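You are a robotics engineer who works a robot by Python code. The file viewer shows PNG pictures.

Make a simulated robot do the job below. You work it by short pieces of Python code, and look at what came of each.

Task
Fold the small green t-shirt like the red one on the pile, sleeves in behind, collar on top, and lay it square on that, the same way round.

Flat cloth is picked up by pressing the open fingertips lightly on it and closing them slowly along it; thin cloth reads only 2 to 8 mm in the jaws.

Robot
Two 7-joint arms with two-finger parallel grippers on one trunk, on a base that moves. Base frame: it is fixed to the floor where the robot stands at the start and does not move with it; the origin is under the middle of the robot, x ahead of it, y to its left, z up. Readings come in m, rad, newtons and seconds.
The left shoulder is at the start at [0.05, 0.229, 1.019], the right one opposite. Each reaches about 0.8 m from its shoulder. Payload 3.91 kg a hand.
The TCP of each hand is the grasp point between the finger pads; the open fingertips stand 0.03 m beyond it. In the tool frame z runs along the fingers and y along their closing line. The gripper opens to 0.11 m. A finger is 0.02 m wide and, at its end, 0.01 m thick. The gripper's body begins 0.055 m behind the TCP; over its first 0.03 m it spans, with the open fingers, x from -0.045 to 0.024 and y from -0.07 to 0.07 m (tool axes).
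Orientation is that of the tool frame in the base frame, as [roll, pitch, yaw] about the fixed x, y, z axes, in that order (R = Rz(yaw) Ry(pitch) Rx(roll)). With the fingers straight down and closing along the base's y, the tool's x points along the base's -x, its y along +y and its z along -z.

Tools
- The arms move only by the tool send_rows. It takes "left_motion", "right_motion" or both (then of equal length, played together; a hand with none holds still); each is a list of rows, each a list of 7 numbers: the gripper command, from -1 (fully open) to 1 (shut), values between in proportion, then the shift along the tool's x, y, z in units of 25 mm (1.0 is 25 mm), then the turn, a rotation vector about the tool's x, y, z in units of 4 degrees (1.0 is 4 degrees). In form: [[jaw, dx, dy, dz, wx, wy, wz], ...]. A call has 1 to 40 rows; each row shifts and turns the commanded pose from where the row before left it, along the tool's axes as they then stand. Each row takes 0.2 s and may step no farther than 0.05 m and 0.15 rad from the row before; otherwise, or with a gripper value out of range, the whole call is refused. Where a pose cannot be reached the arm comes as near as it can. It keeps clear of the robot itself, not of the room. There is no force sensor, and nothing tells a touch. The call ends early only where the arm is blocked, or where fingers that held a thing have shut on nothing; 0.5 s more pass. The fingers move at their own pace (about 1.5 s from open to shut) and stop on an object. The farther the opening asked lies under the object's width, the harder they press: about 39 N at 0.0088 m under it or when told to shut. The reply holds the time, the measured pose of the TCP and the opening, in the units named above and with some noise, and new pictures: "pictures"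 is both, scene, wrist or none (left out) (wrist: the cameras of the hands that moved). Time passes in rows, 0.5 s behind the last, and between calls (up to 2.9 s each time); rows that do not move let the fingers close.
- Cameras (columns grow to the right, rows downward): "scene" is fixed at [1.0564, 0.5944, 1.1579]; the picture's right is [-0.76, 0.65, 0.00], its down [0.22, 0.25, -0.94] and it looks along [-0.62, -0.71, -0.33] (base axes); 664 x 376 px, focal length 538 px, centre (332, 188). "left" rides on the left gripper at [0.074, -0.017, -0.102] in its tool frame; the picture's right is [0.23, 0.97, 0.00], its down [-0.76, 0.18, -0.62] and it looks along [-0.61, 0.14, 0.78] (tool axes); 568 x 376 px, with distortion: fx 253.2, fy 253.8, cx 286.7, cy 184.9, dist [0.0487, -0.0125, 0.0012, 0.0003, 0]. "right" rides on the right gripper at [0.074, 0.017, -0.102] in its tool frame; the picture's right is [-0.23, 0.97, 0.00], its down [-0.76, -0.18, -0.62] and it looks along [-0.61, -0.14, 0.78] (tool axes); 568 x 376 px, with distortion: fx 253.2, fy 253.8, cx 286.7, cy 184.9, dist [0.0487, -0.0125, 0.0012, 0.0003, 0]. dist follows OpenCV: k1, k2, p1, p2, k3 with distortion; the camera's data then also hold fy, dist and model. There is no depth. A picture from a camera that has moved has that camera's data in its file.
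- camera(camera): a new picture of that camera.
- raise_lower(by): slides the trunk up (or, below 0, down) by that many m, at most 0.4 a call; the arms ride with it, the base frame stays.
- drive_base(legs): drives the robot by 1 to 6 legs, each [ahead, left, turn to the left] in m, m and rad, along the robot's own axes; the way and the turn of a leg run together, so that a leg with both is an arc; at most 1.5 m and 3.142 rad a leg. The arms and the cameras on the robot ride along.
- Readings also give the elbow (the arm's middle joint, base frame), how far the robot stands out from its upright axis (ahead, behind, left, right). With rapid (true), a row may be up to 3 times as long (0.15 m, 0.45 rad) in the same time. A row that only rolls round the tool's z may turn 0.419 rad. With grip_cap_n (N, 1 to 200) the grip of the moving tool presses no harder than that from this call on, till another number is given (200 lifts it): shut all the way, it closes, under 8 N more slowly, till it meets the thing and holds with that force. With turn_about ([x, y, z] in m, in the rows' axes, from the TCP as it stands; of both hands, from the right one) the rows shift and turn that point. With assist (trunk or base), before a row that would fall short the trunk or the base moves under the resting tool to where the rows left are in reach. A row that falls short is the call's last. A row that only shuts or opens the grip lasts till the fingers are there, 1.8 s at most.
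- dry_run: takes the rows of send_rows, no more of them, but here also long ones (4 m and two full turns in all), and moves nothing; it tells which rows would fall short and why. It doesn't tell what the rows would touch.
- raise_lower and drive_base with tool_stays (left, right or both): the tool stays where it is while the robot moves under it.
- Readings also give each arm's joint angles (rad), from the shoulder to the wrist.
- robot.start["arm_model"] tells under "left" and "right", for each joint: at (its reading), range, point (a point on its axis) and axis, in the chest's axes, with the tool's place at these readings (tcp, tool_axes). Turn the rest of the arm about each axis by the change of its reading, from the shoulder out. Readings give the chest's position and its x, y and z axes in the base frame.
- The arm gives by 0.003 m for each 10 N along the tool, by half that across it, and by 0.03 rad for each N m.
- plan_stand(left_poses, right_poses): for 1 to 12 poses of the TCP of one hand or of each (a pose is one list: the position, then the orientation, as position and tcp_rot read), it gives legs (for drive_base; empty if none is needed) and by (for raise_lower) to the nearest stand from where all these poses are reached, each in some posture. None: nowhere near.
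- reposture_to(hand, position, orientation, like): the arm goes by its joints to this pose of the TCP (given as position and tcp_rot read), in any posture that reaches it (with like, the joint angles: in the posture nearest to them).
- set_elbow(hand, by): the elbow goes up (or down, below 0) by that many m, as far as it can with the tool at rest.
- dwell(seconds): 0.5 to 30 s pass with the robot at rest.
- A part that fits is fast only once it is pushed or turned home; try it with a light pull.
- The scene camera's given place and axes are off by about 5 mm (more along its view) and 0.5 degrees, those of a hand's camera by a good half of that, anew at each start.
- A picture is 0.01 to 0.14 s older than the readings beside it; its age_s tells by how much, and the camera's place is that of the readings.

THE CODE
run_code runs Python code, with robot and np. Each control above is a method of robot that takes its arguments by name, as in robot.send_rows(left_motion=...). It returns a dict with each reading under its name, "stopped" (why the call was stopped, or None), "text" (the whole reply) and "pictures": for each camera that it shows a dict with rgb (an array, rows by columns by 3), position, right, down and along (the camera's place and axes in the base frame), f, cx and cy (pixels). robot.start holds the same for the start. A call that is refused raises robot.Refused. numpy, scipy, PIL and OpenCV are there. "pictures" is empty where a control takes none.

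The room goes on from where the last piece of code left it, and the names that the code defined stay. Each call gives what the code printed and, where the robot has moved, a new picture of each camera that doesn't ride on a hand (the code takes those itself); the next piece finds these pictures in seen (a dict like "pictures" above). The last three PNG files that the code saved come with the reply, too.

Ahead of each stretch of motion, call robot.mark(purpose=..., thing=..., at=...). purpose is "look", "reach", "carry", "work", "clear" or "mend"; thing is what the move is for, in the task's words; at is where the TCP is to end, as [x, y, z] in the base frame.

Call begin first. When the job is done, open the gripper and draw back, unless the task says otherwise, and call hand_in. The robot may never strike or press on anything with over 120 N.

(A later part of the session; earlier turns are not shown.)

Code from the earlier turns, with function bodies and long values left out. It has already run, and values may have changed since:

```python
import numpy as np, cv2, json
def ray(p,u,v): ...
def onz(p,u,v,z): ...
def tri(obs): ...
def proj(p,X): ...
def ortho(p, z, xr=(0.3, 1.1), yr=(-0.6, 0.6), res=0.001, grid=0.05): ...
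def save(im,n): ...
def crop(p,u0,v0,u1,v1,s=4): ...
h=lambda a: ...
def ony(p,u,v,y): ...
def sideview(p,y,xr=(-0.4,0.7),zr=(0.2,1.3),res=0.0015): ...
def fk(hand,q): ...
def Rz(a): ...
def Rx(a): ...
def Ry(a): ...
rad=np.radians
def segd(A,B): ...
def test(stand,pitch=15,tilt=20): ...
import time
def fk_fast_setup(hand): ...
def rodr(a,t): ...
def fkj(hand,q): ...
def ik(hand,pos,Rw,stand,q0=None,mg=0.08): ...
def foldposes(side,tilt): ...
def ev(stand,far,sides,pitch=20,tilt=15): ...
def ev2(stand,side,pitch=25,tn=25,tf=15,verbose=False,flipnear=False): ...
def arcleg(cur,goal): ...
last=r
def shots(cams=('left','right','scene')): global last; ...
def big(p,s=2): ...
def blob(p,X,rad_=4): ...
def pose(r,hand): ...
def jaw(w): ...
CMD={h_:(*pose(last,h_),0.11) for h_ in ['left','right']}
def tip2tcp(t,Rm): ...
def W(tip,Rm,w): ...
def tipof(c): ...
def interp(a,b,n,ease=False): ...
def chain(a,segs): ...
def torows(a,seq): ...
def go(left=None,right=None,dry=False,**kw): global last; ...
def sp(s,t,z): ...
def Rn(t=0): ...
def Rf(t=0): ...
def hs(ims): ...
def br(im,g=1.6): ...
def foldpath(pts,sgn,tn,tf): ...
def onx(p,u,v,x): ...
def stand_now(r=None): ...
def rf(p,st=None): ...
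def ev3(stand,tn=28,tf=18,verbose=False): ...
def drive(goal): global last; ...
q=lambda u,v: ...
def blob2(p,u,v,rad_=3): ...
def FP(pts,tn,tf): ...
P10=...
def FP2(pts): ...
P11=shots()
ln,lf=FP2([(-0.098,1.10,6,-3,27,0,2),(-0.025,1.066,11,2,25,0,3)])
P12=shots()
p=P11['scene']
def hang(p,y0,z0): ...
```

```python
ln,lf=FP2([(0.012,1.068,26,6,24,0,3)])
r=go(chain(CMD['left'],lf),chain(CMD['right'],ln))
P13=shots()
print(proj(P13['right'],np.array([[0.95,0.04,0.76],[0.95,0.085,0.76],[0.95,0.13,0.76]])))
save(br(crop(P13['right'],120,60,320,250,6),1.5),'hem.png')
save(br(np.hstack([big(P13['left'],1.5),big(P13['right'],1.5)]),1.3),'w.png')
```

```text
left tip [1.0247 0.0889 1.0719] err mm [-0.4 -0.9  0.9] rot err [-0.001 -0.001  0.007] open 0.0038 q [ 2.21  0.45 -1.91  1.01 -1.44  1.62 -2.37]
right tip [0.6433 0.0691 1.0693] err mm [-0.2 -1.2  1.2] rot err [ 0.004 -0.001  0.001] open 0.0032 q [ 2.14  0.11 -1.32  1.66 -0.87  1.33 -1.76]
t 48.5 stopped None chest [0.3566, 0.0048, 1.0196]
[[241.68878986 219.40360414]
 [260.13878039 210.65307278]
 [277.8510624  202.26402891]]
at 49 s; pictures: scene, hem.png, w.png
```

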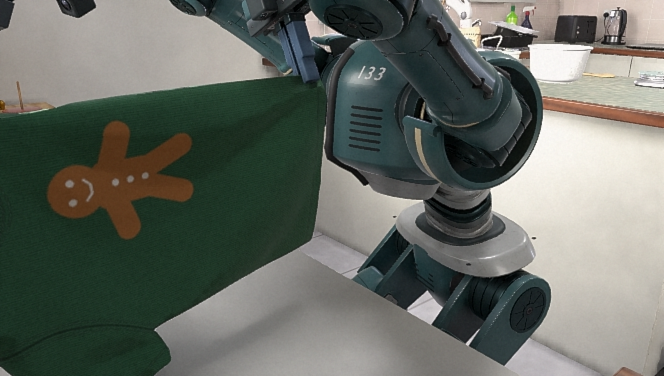

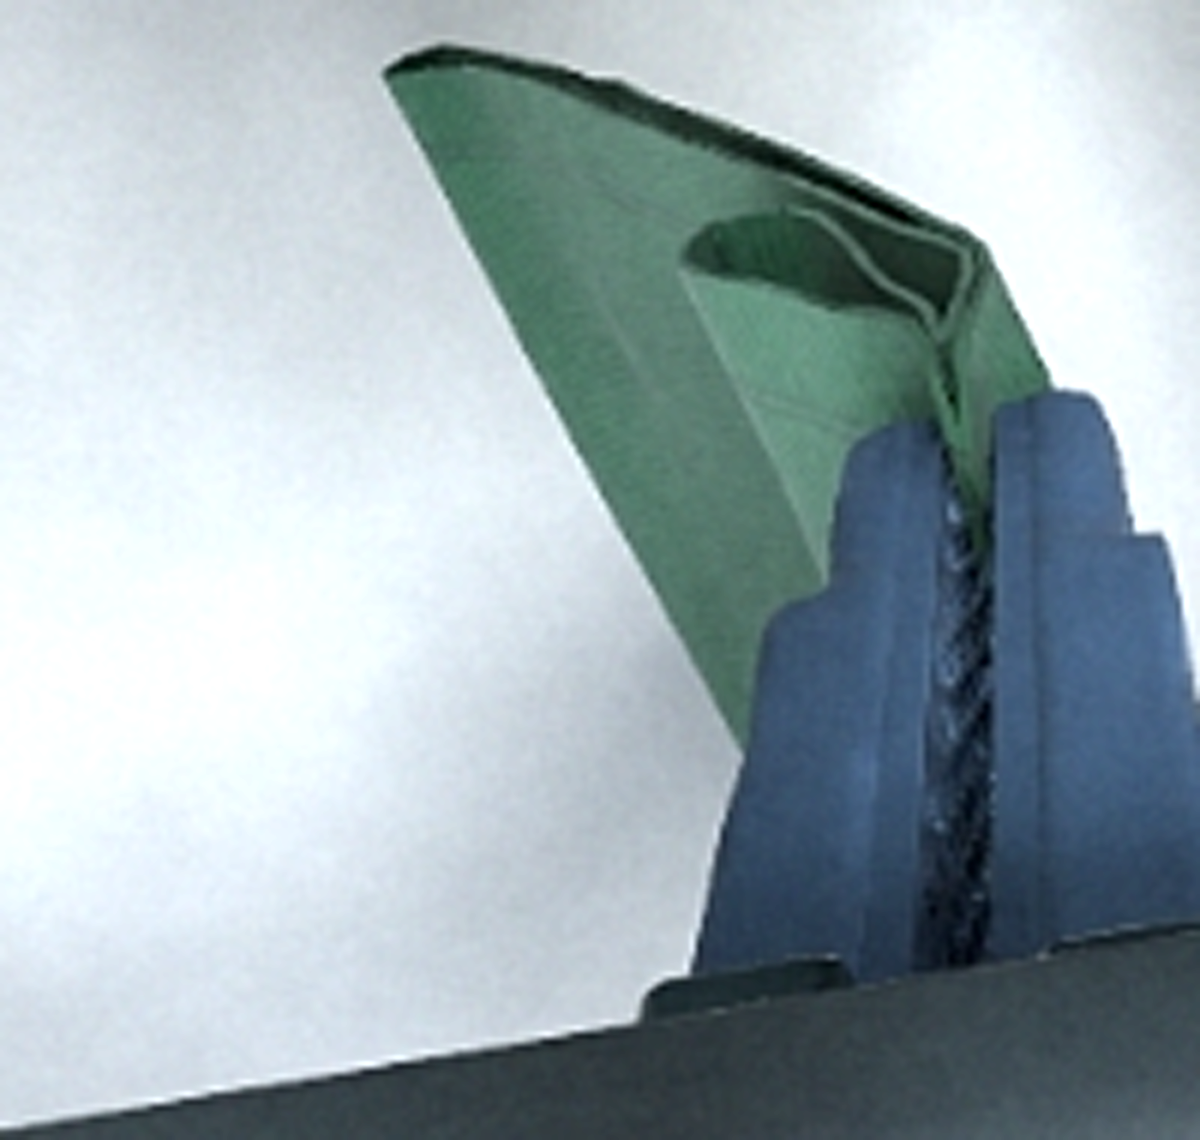

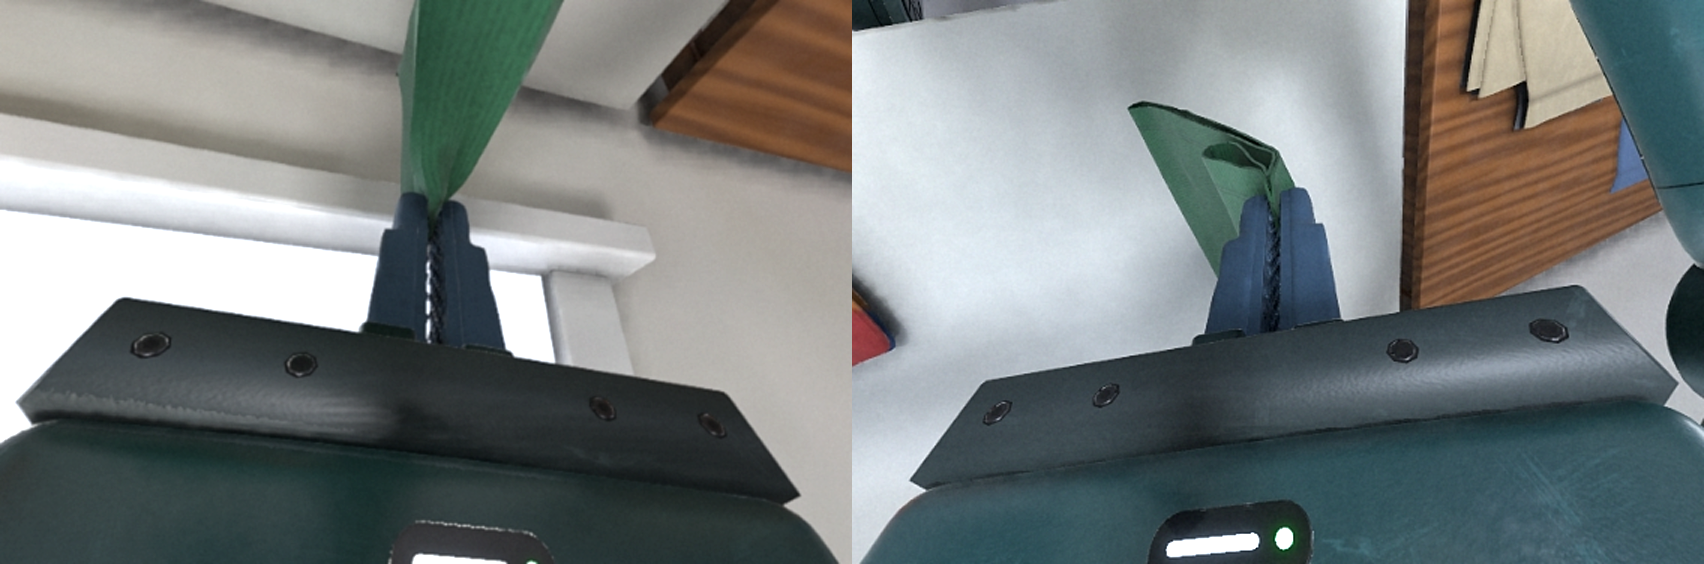

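```python
save(hs([hang(P11['scene'],-0.032,1.128),hang(P12['scene'],0.048,1.0695),hang(P13['scene'],0.085,1.0719)]),'s.png')
save(br(crop(P13['scene'],0,256,240,376,6),2.0),'s2.png')
p=P13['scene']
for y in (0.06,0.08,0.10):
    print(y,'low',ony(p,170,360,y).round(3),'armpit',ony(p,155,329,y).round(3),'btn',ony(p,130,179,y).round(3))
```

```text
0.06 low [0.851 0.06  0.752] armpit [0.864 0.06  0.801] btn [0.87  0.06  0.984]
0.08 low [0.859 0.08  0.767] armpit [0.871 0.08  0.814] btn [0.877 0.08  0.99 ]
0.1 low [0.867 0.1   0.782] armpit [0.879 0.1   0.828] btn [0.884 0.1   0.997]
at 49 s; pictures: s.png, s2.png
```

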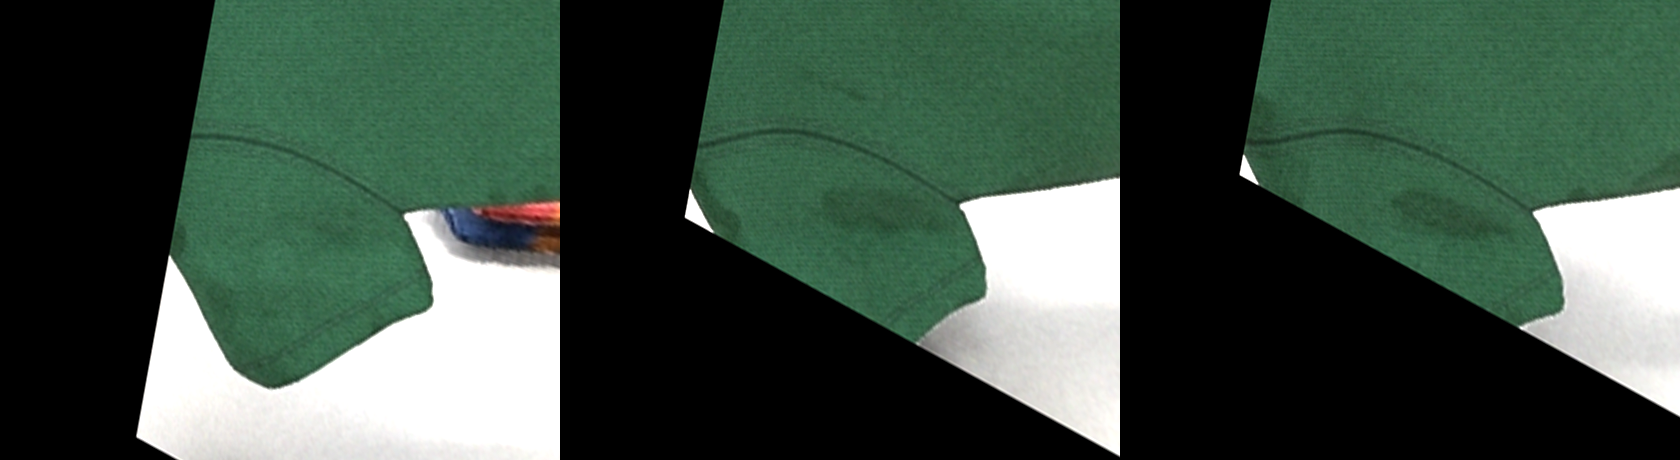

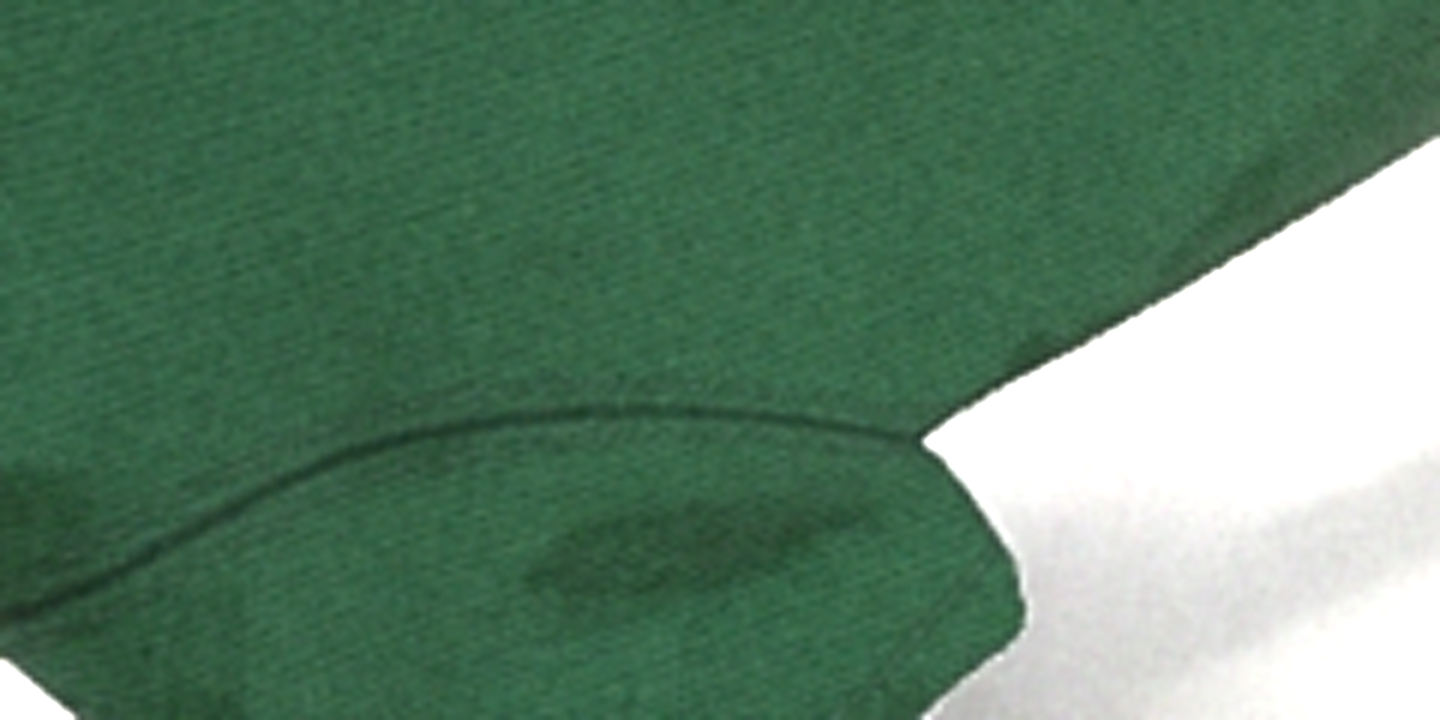

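```python
ln,lf=FP2([(0.07,1.018,29,10,22,0,4),(0.125,0.957,31,14,20,0,5)])
l=chain(CMD['left'],lf);r_=chain(CMD['right'],ln)
rr=go(l,r_,dry=True)
st=stand_now();ql=np.array(last['left_joint angles']);qr=np.array(last['right_joint angles']);o=[]
for a,b in zip(l,r_):
    ql,e1,A=ik('left',a[0],a[1],st,ql);qr,e2,B=ik('right',b[0],b[1],st,qr);o.append(round(segd(A,B),3))
print(np.array(o),qr.round(2))
if 'every row is in reach' in rr['text'] and min(o)>0.145:
    robot.mark(purpose='work',thing='left side and sleeve of the green t-shirt',at=[float(v) for v in ln[-1][0][0]])
    r=go(l,r_)
    P14=shots()
    save(br(crop(P14['right'],100,60,320,250,6),1.5),'hem.png')
    save(br(np.hstack([big(P14['left'],1.5),big(P14['right'],1.5)]),1.3),'w.png')
```

```text
every row is in reach
[0.179 0.172 0.165 0.159 0.155 0.152 0.149 0.148 0.146] [ 2.04 -0.18 -1.51  1.65 -1.08  0.97 -1.63]
left tip [1.02   0.2017 0.9601] err mm [-0.8 -1.   0. ] rot err [ 0.    -0.002  0.   ] open 0.0038 q [ 2.13  0.75 -2.03  1.34 -1.59  1.54 -2.37]
right tip [0.6402 0.1832 0.9574] err mm [1.  0.1 0.4] rot err [-0.001  0.002 -0.001] open 0.0032 q [ 2.04 -0.18 -1.51  1.65 -1.08  0.97 -1.63]
t 52.6 stopped None chest [0.3568, 0.0047, 1.0191]
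at 53 s; pictures: scene, hem.png, w.png
```

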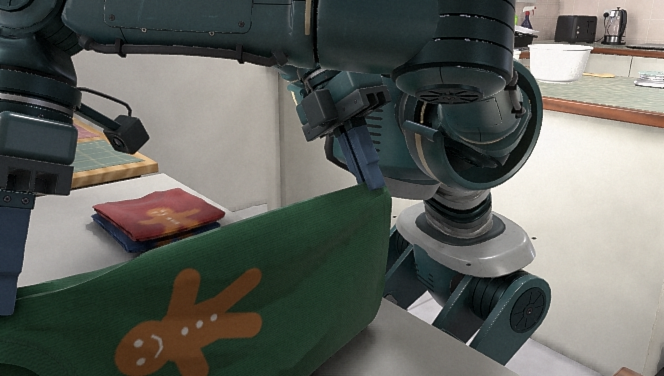

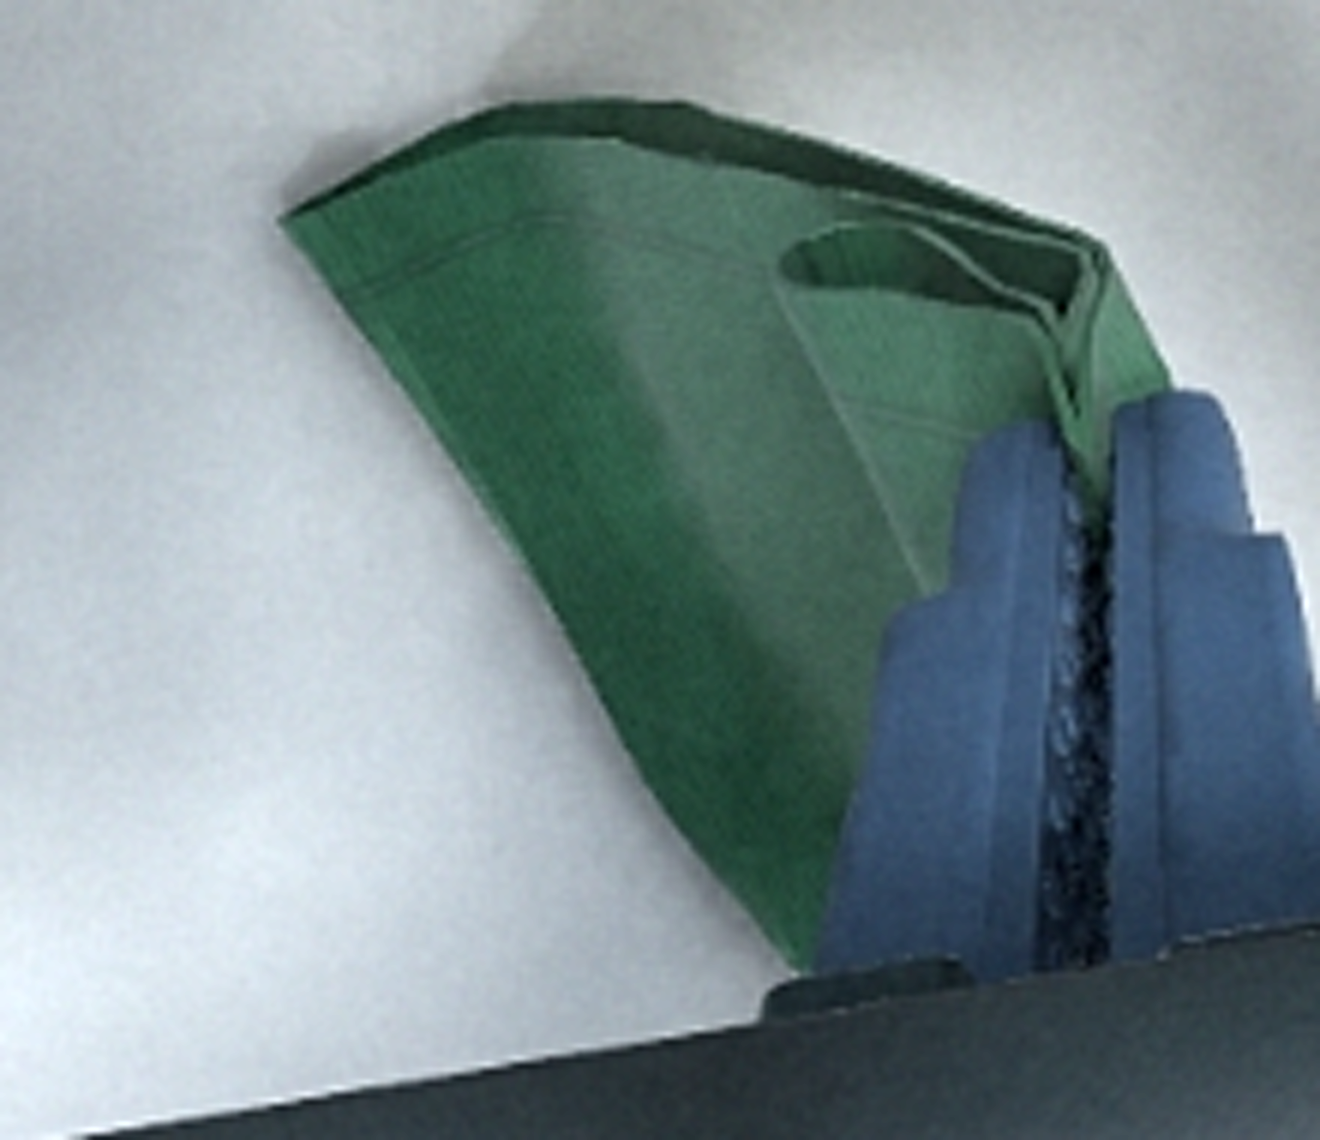

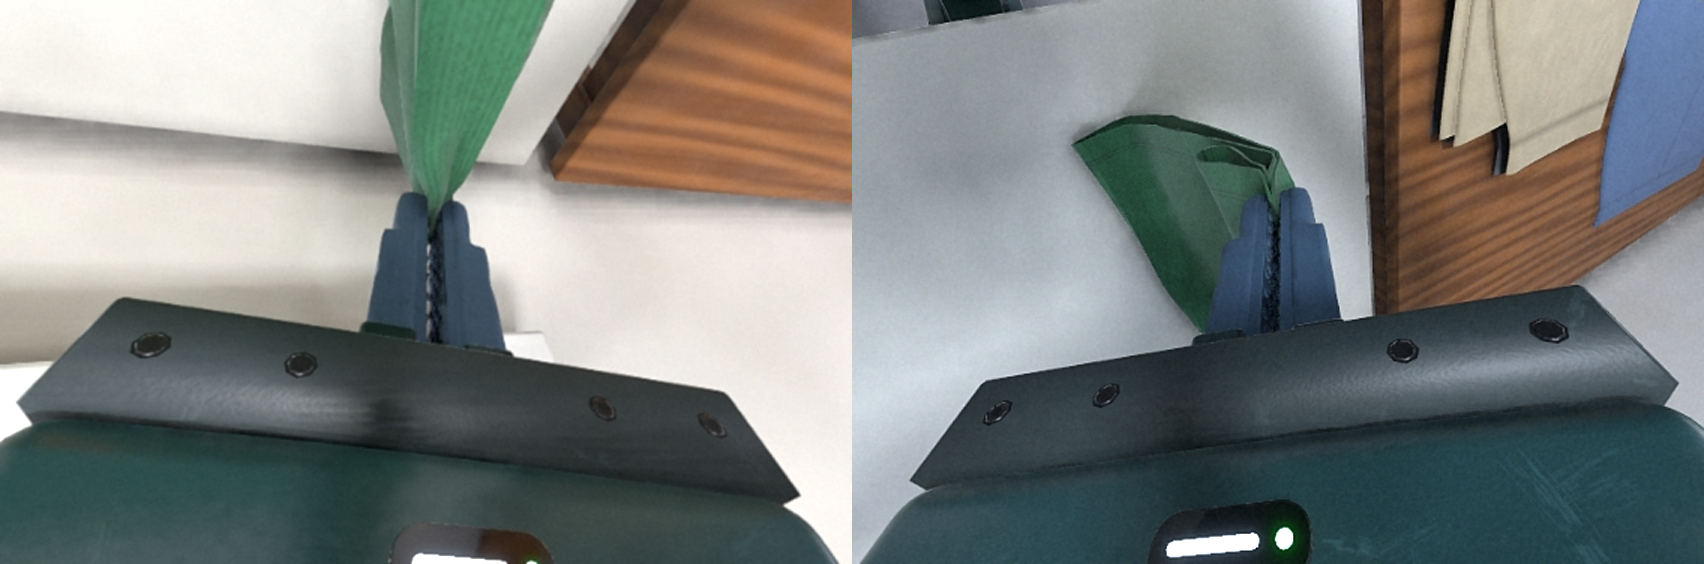

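```python
kw=dict(xr=(0.58,1.12),yr=(0.0,0.3),res=0.0006,grid=0.02)
save(br(hs([ortho(P14['right'],0.764,**kw),ortho(P10['right'],0.764,**kw),ortho(P14['left'],0.764,**kw),ortho(P14['scene'],0.758,**kw)]),1.4),'o.png')
save(br(crop(P14['scene'],0,176,420,376,4),2.0),'s2.png')
```

```text
at 53 s; pictures: o.png, s2.png
```

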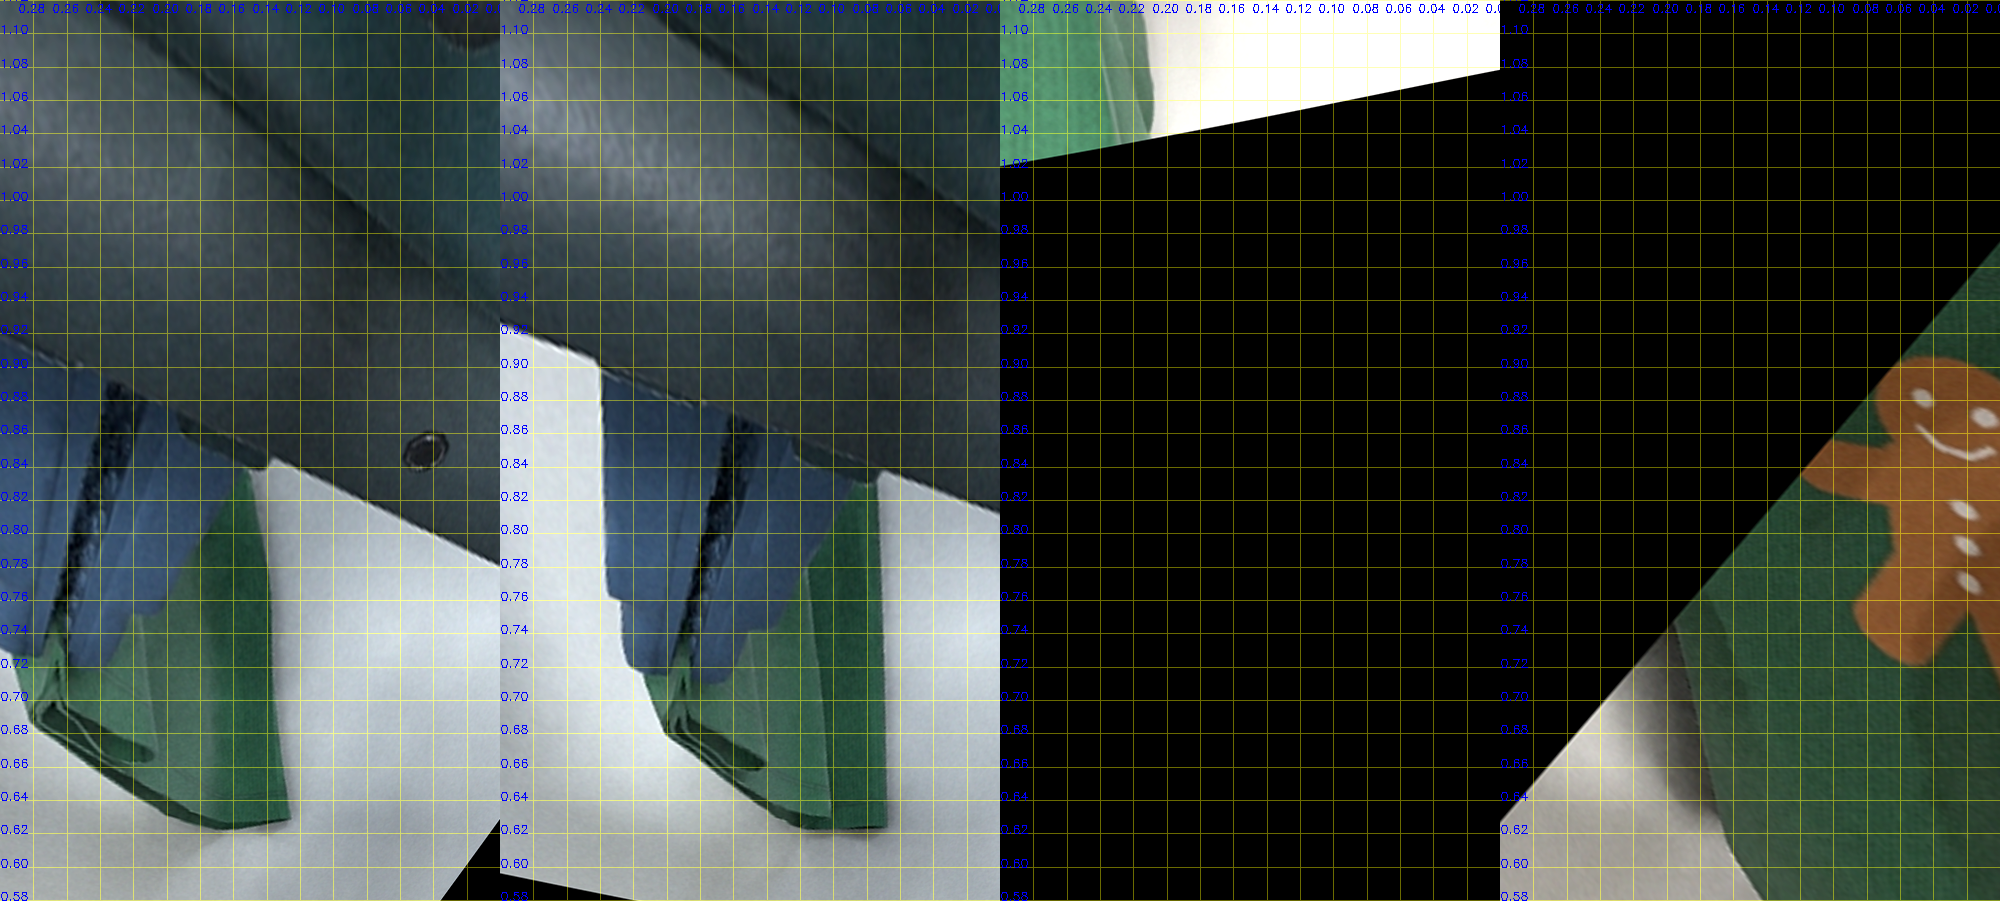

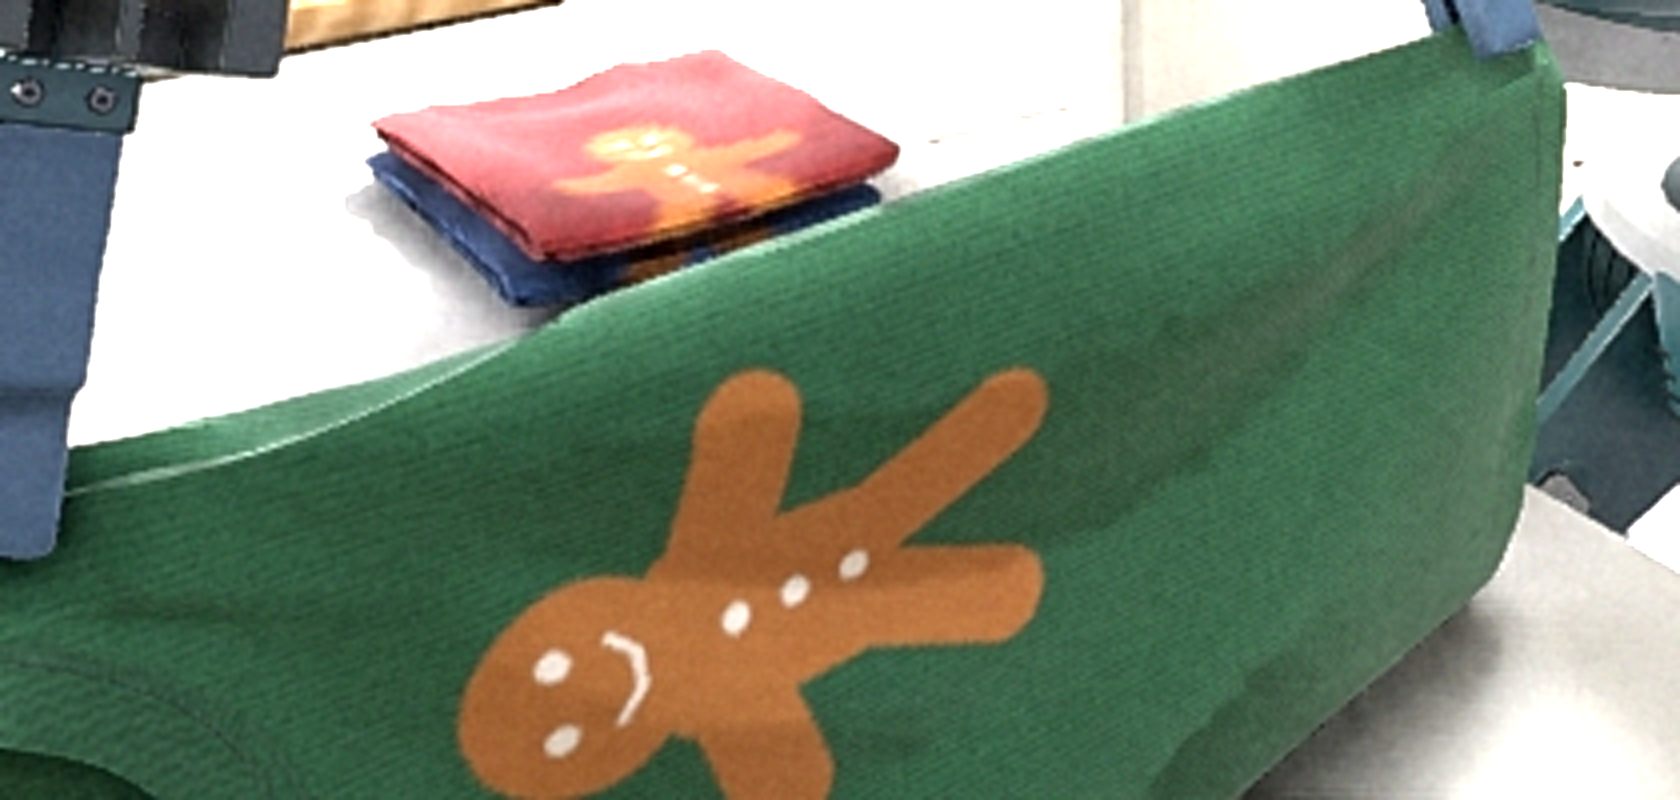

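```python
def sim(paths,L=0.345,ls=0.095,bias=12,mu=0.25,Lg=0.02,Ls=0.05,drag=1.0,tau=0.15,Tend=0.6,zt=0.762,ret=False):
    # paths: (K,nrows+1,2) aims; vectorised explicit chain
    paths=np.array(paths);K=len(paths);N=24;ds=L/(N-1);g=9.81;dt=1.0e-4
    s=np.arange(N)*ds;Bv=g*np.where(s[1:-1]>L-ls+ds/2,Ls,Lg)**3
    rest=np.zeros(N-2);j=np.argmin(abs(s[1:-1]-(L-ls/2)));rest[j]=rad(bias)
    m=np.ones(N)*ds;ks=3e3/ds*0.1
    X=np.zeros((K,N,2));X[:,:,0]=paths[:,0,0,None];X[:,:,1]=paths[:,0,1,None]-s;V=np.zeros_like(X);H=paths[:,0].copy()
    T0=-0.5;nr=paths.shape[1]-1;T=nr*0.2+Tend;out=[]
    for it in range(int((T-T0)/dt)):
        t=T0+it*dt;u=np.clip(t/0.2,0,nr-1e-9);i=int(u);A=paths[:,i]+(paths[:,i+1]-paths[:,i])*(u-i)
        Hv=(A-H)/tau;H=H+Hv*dt
        E=X[:,1:]-X[:,:-1];l=np.linalg.norm(E,axis=2);e=E/l[...,None]
        dv=((V[:,1:]-V[:,:-1])*e).sum(2)
        f=(ks*(l-ds)+2.0*dv)[...,None]*e;F=np.zeros_like(X);F[:,:-1]+=f;F[:,1:]-=f
        n=np.stack([-e[...,1],e[...,0]],2)
        th=np.arctan2(e[:,:-1,0]*e[:,1:,1]-e[:,:-1,1]*e[:,1:,0],(e[:,:-1]*e[:,1:]).sum(2))
        om=((V[:,1:]-V[:,:-1])*n).sum(2)/l
        M=Bv/ds*((th-rest)+0.002*(om[:,1:]-om[:,:-1]))
        q_=np.zeros((K,N-1));q_[:,1:]-=M;q_[:,:-1]+=M;fq=(q_/l)[...,None]*n;F[:,1:]+=fq;F[:,:-1]-=fq
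        F[...,1]-=g*m;F-=(drag if t>0 else 8)*m[:,None]*V
        V=V+F/m[:,None]*dt
        c=(X[...,1]+V[...,1]*dt<zt)
        dn=np.where(c,(zt-X[...,1])/dt-V[...,1],0);V[...,1]+=dn;V[...,0]-=np.clip(V[...,0],-mu*dn,mu*dn)
        X=X+V*dt;X[:,0]=H;V[:,0]=Hv
        if ret and it%500==0 and t>-0.01: out.append(X.copy())
    return (X,out) if ret else X
z0=1.122
cands={
'slow':[(-0.105,1.125),(-0.10,1.11),(-0.098,1.10),(-0.074,1.089),(-0.05,1.077),(-0.025,1.066),(0.012,1.05),(0.05,1.02),(0.09,0.99),(0.125,0.957)],
'A':[(-0.105,z0),(-0.055,1.115),(-0.015,1.085),(0.02,1.05),(0.055,1.018),(0.09,0.987),(0.125,0.957)],
'B':[(-0.105,z0),(-0.02,1.10),(0.05,1.03),(0.10,0.98),(0.125,0.957)],
'C':[(-0.105,z0),(-0.0,1.08),(0.08,1.0),(0.125,0.957)],
'D':[(-0.105,z0),(0.015,1.10),(0.10,0.985),(0.125,0.957)],
'E':[(-0.105,z0),(-0.03,1.07),(0.04,1.02),(0.09,0.985),(0.125,0.957)],
'F':[(-0.105,z0),(0.01,1.05),(0.10,0.975),(0.125,0.957)],
}
n=max(len(v) for v in cands.values());paths=[v+[v[-1]]*(n-len(v)) for v in cands.values()]
t0=time.time()
for kw in [dict(bias=12),dict(bias=30),dict(bias=30,mu=0.15,drag=0.3),dict(bias=45,mu=0.3,drag=2)]:
    X=sim(paths,Tend=0.3,**kw);print(kw,{k:(round(float(x[-1,0]),3),round(float(x[-7,0]),3)) for k,x in zip(cands,X)},round(time.time()-t0))
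```

```text
{'bias': 12} {'slow': (-0.028, 0.061), 'A': (-0.072, 0.018), 'B': (-0.035, 0.055), 'C': (-0.019, 0.071), 'D': (-0.007, 0.083), 'E': (-0.027, 0.063), 'F': (-0.007, 0.083)} 2
{'bias': 30} {'slow': (0.114, 0.025), 'A': (-0.068, 0.021), 'B': (-0.028, 0.061), 'C': (-0.027, 0.062), 'D': (-0.007, 0.082), 'E': (-0.032, 0.057), 'F': (-0.02, 0.069)} 4
{'bias': 30, 'mu': 0.15, 'drag': 0.3} {'slow': (0.162, 0.074), 'A': (-0.056, 0.034), 'B': (-0.001, 0.088), 'C': (0.023, 0.112), 'D': (0.039, 0.128), 'E': (0.28, 0.191), 'F': (0.282, 0.194)} 7
{'bias': 45, 'mu': 0.3, 'drag': 2} {'slow': (0.058, -0.016), 'A': (-0.06, 0.028), 'B': (-0.041, 0.046), 'C': (-0.048, 0.039), 'D': (-0.026, 0.061), 'E': (-0.052, 0.036), 'F': (-0.043, 0.044)} 9
at 53 s; pictures: none, as the robot has not moved
```

```python
z0=1.125
cands={
'A':[(-0.105,z0),(-0.056,1.118),(-0.018,1.087),(0.02,1.055),(0.055,1.02),(0.09,0.988),(0.125,0.957)],
'A2':[(-0.105,z0),(-0.058,1.109),(-0.023,1.074),(0.014,1.042),(0.052,1.012),(0.09,0.983),(0.125,0.957)],
'B':[(-0.105,z0),(-0.02,1.105),(0.05,1.035),(0.10,0.98),(0.125,0.957)],
'B2':[(-0.105,z0),(-0.035,1.11),(0.025,1.05),(0.08,0.995),(0.125,0.957)],
'B3':[(-0.105,z0),(-0.02,1.115),(0.05,1.05),(0.10,0.99),(0.125,0.957)],
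'B4':[(-0.105,z0),(-0.055,1.12),(0.025,1.06),(0.09,0.99),(0.125,0.957)],
'C':[(-0.105,z0),(-0.0,1.095),(0.08,1.01),(0.125,0.957)],
'D':[(-0.105,z0),(0.015,1.105),(0.10,0.99),(0.125,0.957)],
}
n=max(len(v) for v in cands.values());paths=[v+[v[-1]]*(n-len(v)) for v in cands.values()]
score={k:[] for k in cands};t0=time.time()
for bias in (30,50,70):
  for L_,tau,mu,dr in [(0.335,0.1,0.2,0.5),(0.355,0.1,0.2,0.5),(0.335,0.22,0.2,0.5),(0.355,0.22,0.2,0.5),(0.345,0.15,0.12,1.5)]:
    X=sim(paths,Tend=0.4,bias=bias,L=L_,tau=tau,mu=mu,drag=dr)
    for k,x in zip(cands,X): score[k].append(int(x[-1,0]<x[-7,0]-0.06))
for k in cands: print(k,score[k],sum(score[k]))
print(time.time()-t0)
```

```text
A [1, 1, 0, 1, 1, 0, 1, 0, 0, 0, 0, 0, 0, 0, 0] 5
A2 [1, 1, 1, 1, 1, 0, 1, 0, 0, 0, 0, 0, 0, 0, 0] 6
B [1, 1, 1, 1, 1, 1, 1, 1, 1, 1, 1, 1, 0, 0, 0] 12
B2 [1, 1, 1, 1, 1, 1, 1, 0, 1, 1, 0, 1, 0, 0, 0] 10
B3 [1, 1, 1, 1, 1, 1, 1, 1, 1, 1, 0, 1, 0, 0, 0] 11
B4 [1, 1, 1, 1, 1, 1, 1, 0, 1, 0, 0, 0, 0, 0, 0] 8
C [1, 1, 1, 1, 1, 1, 1, 1, 1, 1, 1, 1, 0, 0, 1] 13
D [1, 1, 1, 1, 1, 1, 1, 1, 1, 1, 1, 1, 1, 1, 1] 15
25.93251657485962
at 53 s; pictures: none, as the robot has not moved
```

```python
ln,lf=FP2([(0.04,1.04,24,8,23,0,5),(-0.05,1.115,18,2,26,0,5),(-0.10,1.127,16,-2,28,0,4)])
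l=chain(CMD['left'],lf);r_=chain(CMD['right'],ln)
rr=go(l,r_,dry=True)
if 'every row is in reach' in rr['text']:
    robot.mark(purpose='mend',thing='left sleeve of the green t-shirt',at=[float(v) for v in ln[-1][0][0]])
    r=go(l,r_)
    P15=shots()
    save(hs([hang(P11['scene'],-0.032,1.128),hang(P15['scene'],-0.027,1.130)]),'s.png')
    save(br(crop(P15['right'],120,30,340,250,5),1.5),'hem.png')
```

```text
every row is in reach
left tip [ 1.0284 -0.0232  1.13  ] err mm [-1.  -1.  -0.1] rot err [ 0.    -0.004  0.002] open 0.0038 q [ 2.18  0.1  -1.82  0.57 -1.41  1.61 -2.4 ]
right tip [ 0.648  -0.0428  1.1273] err mm [ 0.4 -1.3  0.3] rot err [0.005 0.005 0.001] open 0.0032 q [ 2.23  0.28 -1.28  1.56 -0.78  1.7  -1.9 ]
t 57.9 stopped None chest [0.3569, 0.0047, 1.0193]
at 58 s; pictures: scene, s.png, hem.png
```

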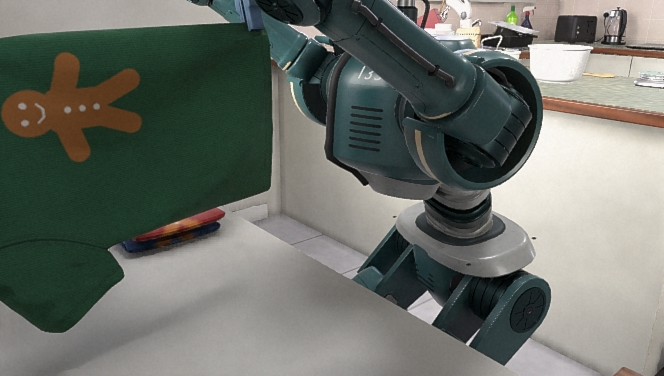

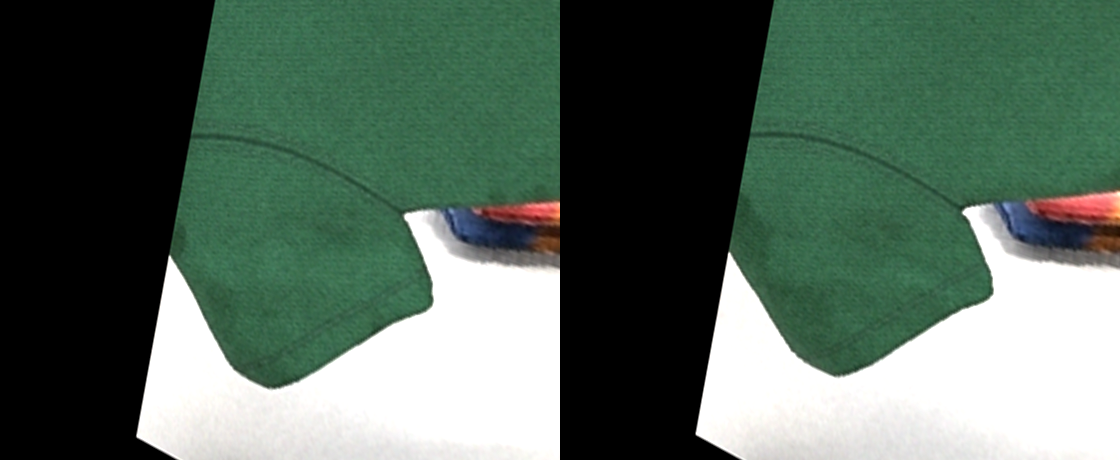

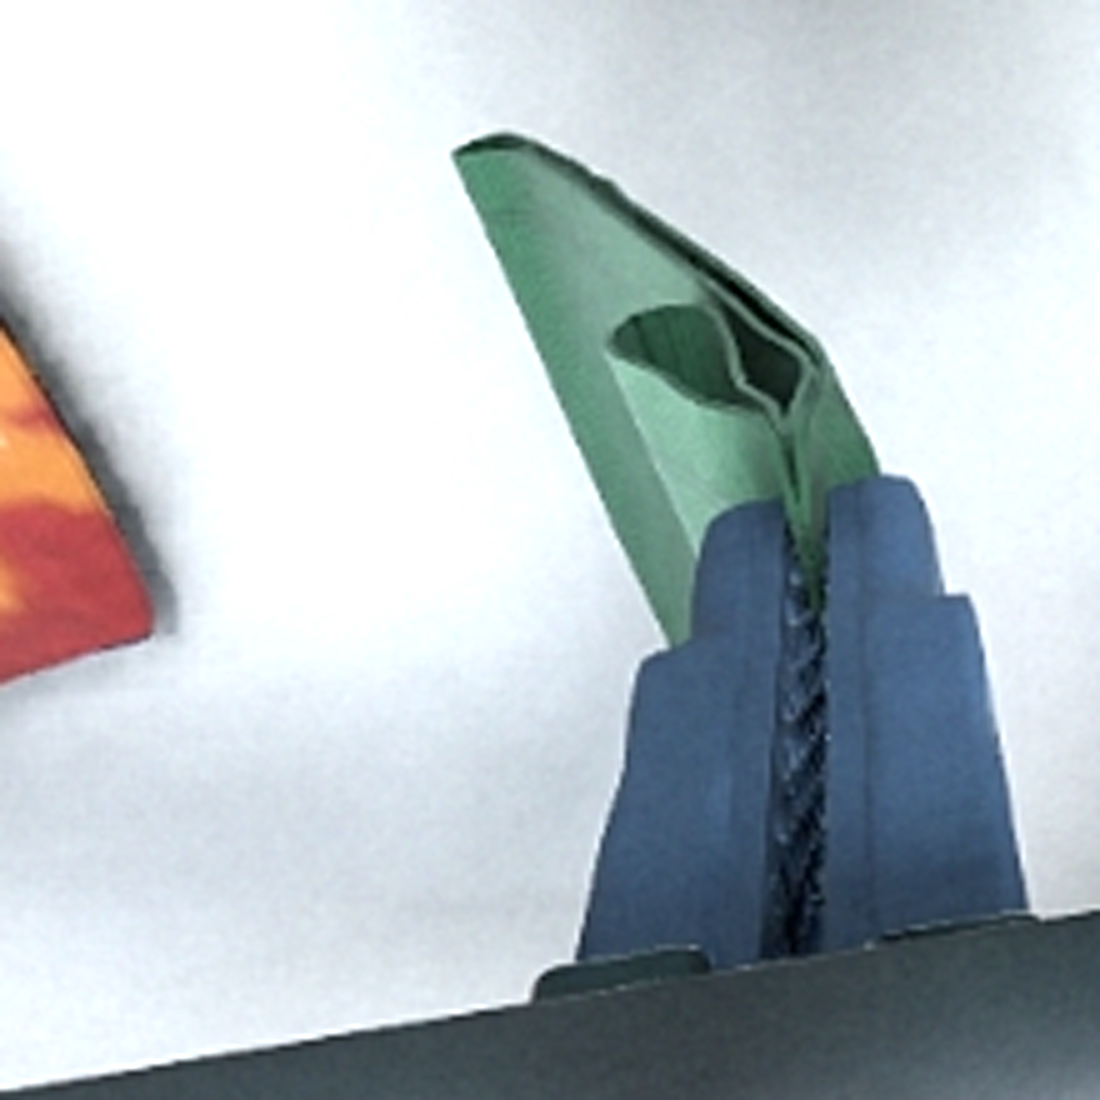

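```python
ln,lf=FP2([(0.002,1.100,20,2,26,0,1),(0.068,1.030,25,7,24,0,1),(0.098,0.988,28,11,22,0,1),(0.118,0.957,30,14,20,0,1)])
l=chain(CMD['left'],lf);r_=chain(CMD['right'],ln)
rr=go(l,r_,dry=True)
if 'every row is in reach' in rr['text']:
    robot.mark(purpose='work',thing='left side and sleeve of the green t-shirt',at=[float(v) for v in ln[-1][0][0]])
    r=go(l,r_,rapid=True)
    P16=shots()
    kw=dict(xr=(0.58,1.12),yr=(0.0,0.3),res=0.0006,grid=0.02)
    save(br(hs([ortho(P16['right'],0.764,**kw),ortho(P16['left'],0.764,**kw),ortho(P16['scene'],0.758,**kw)]),1.4),'o.png')
    save(br(np.hstack([big(P16['left'],1.5),big(P16['right'],1.5)]),1.3),'w.png')
```

```text
every row is in reach
left tip [1.0202 0.195  0.9597] err mm [-0.8 -0.7 -0.4] rot err [-0.003 -0.003  0.004] open 0.0038 q [ 2.14  0.73 -2.05  1.33 -1.57  1.53 -2.36]
right tip [0.6404 0.1755 0.9582] err mm [ 0.8 -0.8  1.1] rot err [ 0.004  0.002 -0.006] open 0.0032 q [ 2.05 -0.16 -1.51  1.66 -1.07  0.98 -1.64]
t 61.7 stopped None chest [0.357, 0.0047, 1.0188]
at 62 s; pictures: scene, o.png, w.png
```

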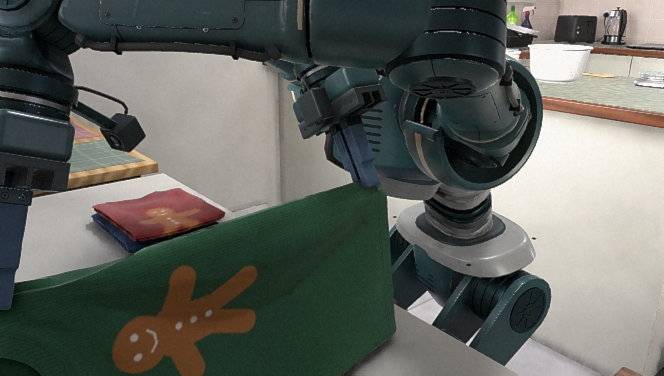

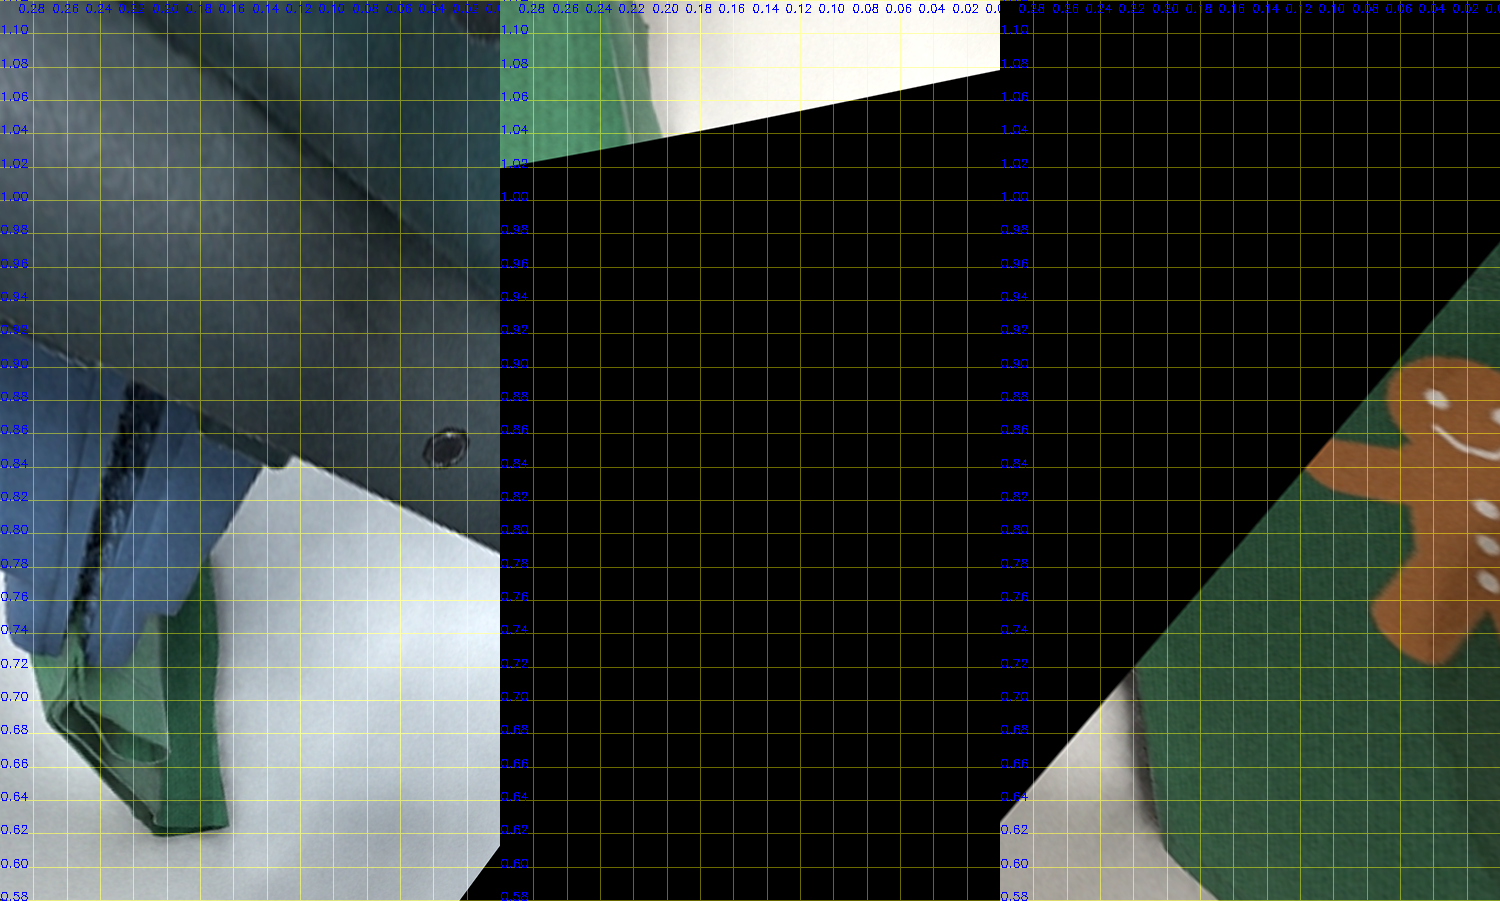

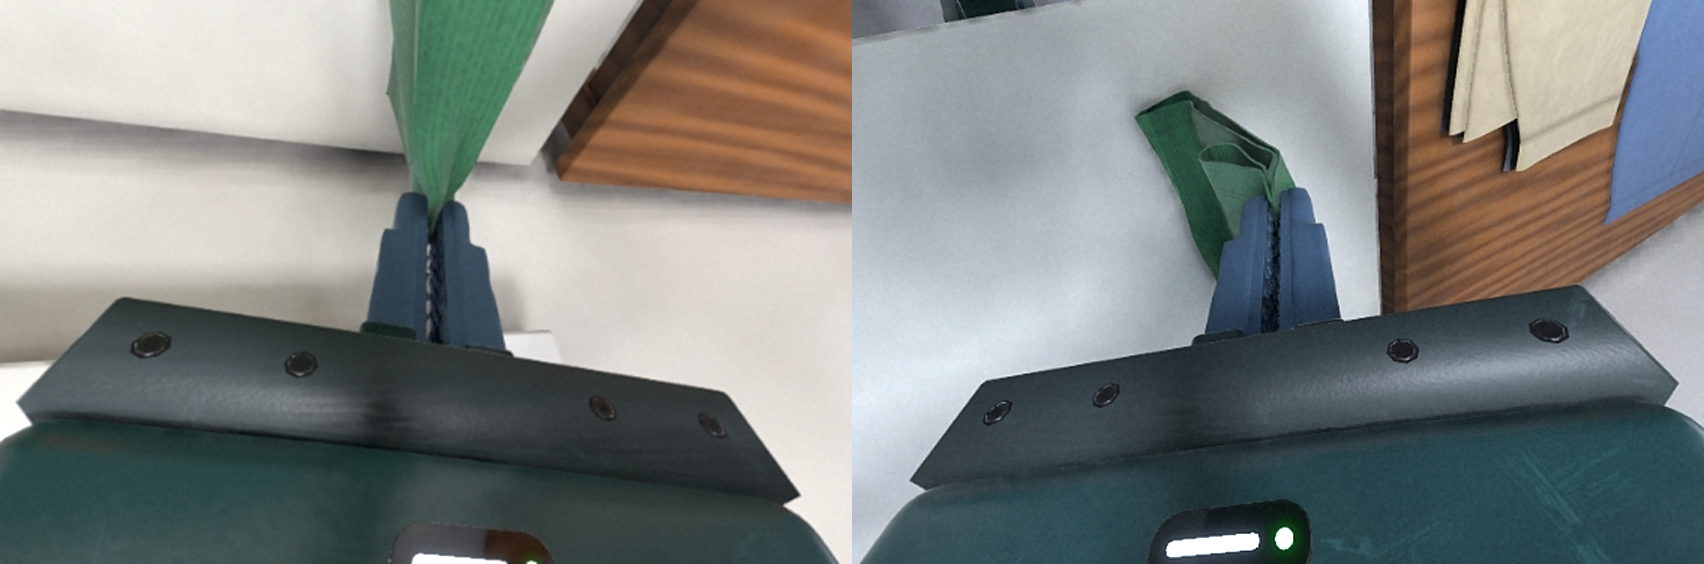

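```python
for tt,tn,pp in [(0.16,36,5),(0.17,40,5),(0.175,42,3)]:
    ln,lf=FP2([(tt,0.955,tn,16,pp,0,5)])
    l=chain(CMD['left'],lf);r_=chain(CMD['right'],ln)
    rr=go(l,r_,dry=True)
    st=stand_now();ql=np.array(last['left_joint angles']);qr=np.array(last['right_joint angles']);o=[]
    for a,b in zip(l,r_):
        ql,e1,A=ik('left',a[0],a[1],st,ql);qr,e2,B=ik('right',b[0],b[1],st,qr);o.append(round(segd(A,B),3))
    print(np.array(o),qr.round(2),ql.round(2),A[[1,3,5]].round(2),B[[5,7]].round(2))
    # distance of gripper rail corners and camera to the left upper arm
    b=r_[-1]
    for nm,pt in [('rail',[0.024,0.07,-0.07]),('rail2',[-0.045,0.07,-0.07]),('body',[0.024,0.06,-0.12]),('body2',[-0.045,0.06,-0.12]),('cam',[0.09,0.03,-0.11])]:
        X=b[0]+b[1]@np.array(pt);print(' ',nm,X.round(3),np.min(np.linalg.norm(np.linspace(A[1],A[3],30)-X,axis=1)).round(3))
```

```text
every row is in reach
[0.142 0.136 0.129 0.12  0.112] [ 2.02 -0.24 -1.52  1.61 -1.11  0.87 -1.62] [ 2.07  0.64 -2.06  0.98 -1.43  1.73 -2.62] [[0.47 0.21 1.02]
 [0.74 0.31 1.14]
 [1.   0.18 1.17]] [[0.64 0.09 1.13]
 [0.64 0.2  0.98]]
  rail [0.614 0.215 1.077] 0.048
  rail2 [0.683 0.218 1.077] 0.074
  body [0.615 0.178 1.112] 0.092
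  body2 [0.684 0.18  1.112] 0.107
  cam [0.55  0.157 1.086] 0.09
every row is in reach
[0.142 0.135 0.128 0.12  0.112] [ 1.99 -0.24 -1.53  1.63 -1.15  0.79 -1.61] [ 2.08  0.66 -2.06  0.99 -1.44  1.72 -2.63] [[0.47 0.21 1.02]
 [0.73 0.32 1.13]
 [1.   0.19 1.17]] [[0.64 0.09 1.12]
 [0.64 0.21 0.98]]
  rail [0.614 0.217 1.077] 0.05
  rail2 [0.683 0.219 1.077] 0.077
  body [0.615 0.177 1.108] 0.095
  body2 [0.684 0.179 1.108] 0.112
  cam [0.55  0.158 1.082] 0.089
every row is in reach
[0.141 0.134 0.126 0.117 0.108] [ 1.98 -0.24 -1.53  1.64 -1.16  0.75 -1.6 ] [ 2.07  0.64 -2.07  0.93 -1.42  1.75 -2.67] [[0.47 0.21 1.02]
 [0.74 0.31 1.13]
 [1.01 0.19 1.17]] [[0.64 0.09 1.12]
 [0.64 0.21 0.98]]
  rail [0.614 0.217 1.076] 0.047
  rail2 [0.683 0.22  1.076] 0.072
  body [0.615 0.176 1.107] 0.092
  body2 [0.684 0.179 1.107] 0.108
  cam [0.55  0.158 1.079] 0.086
at 62 s; pictures: scene
```

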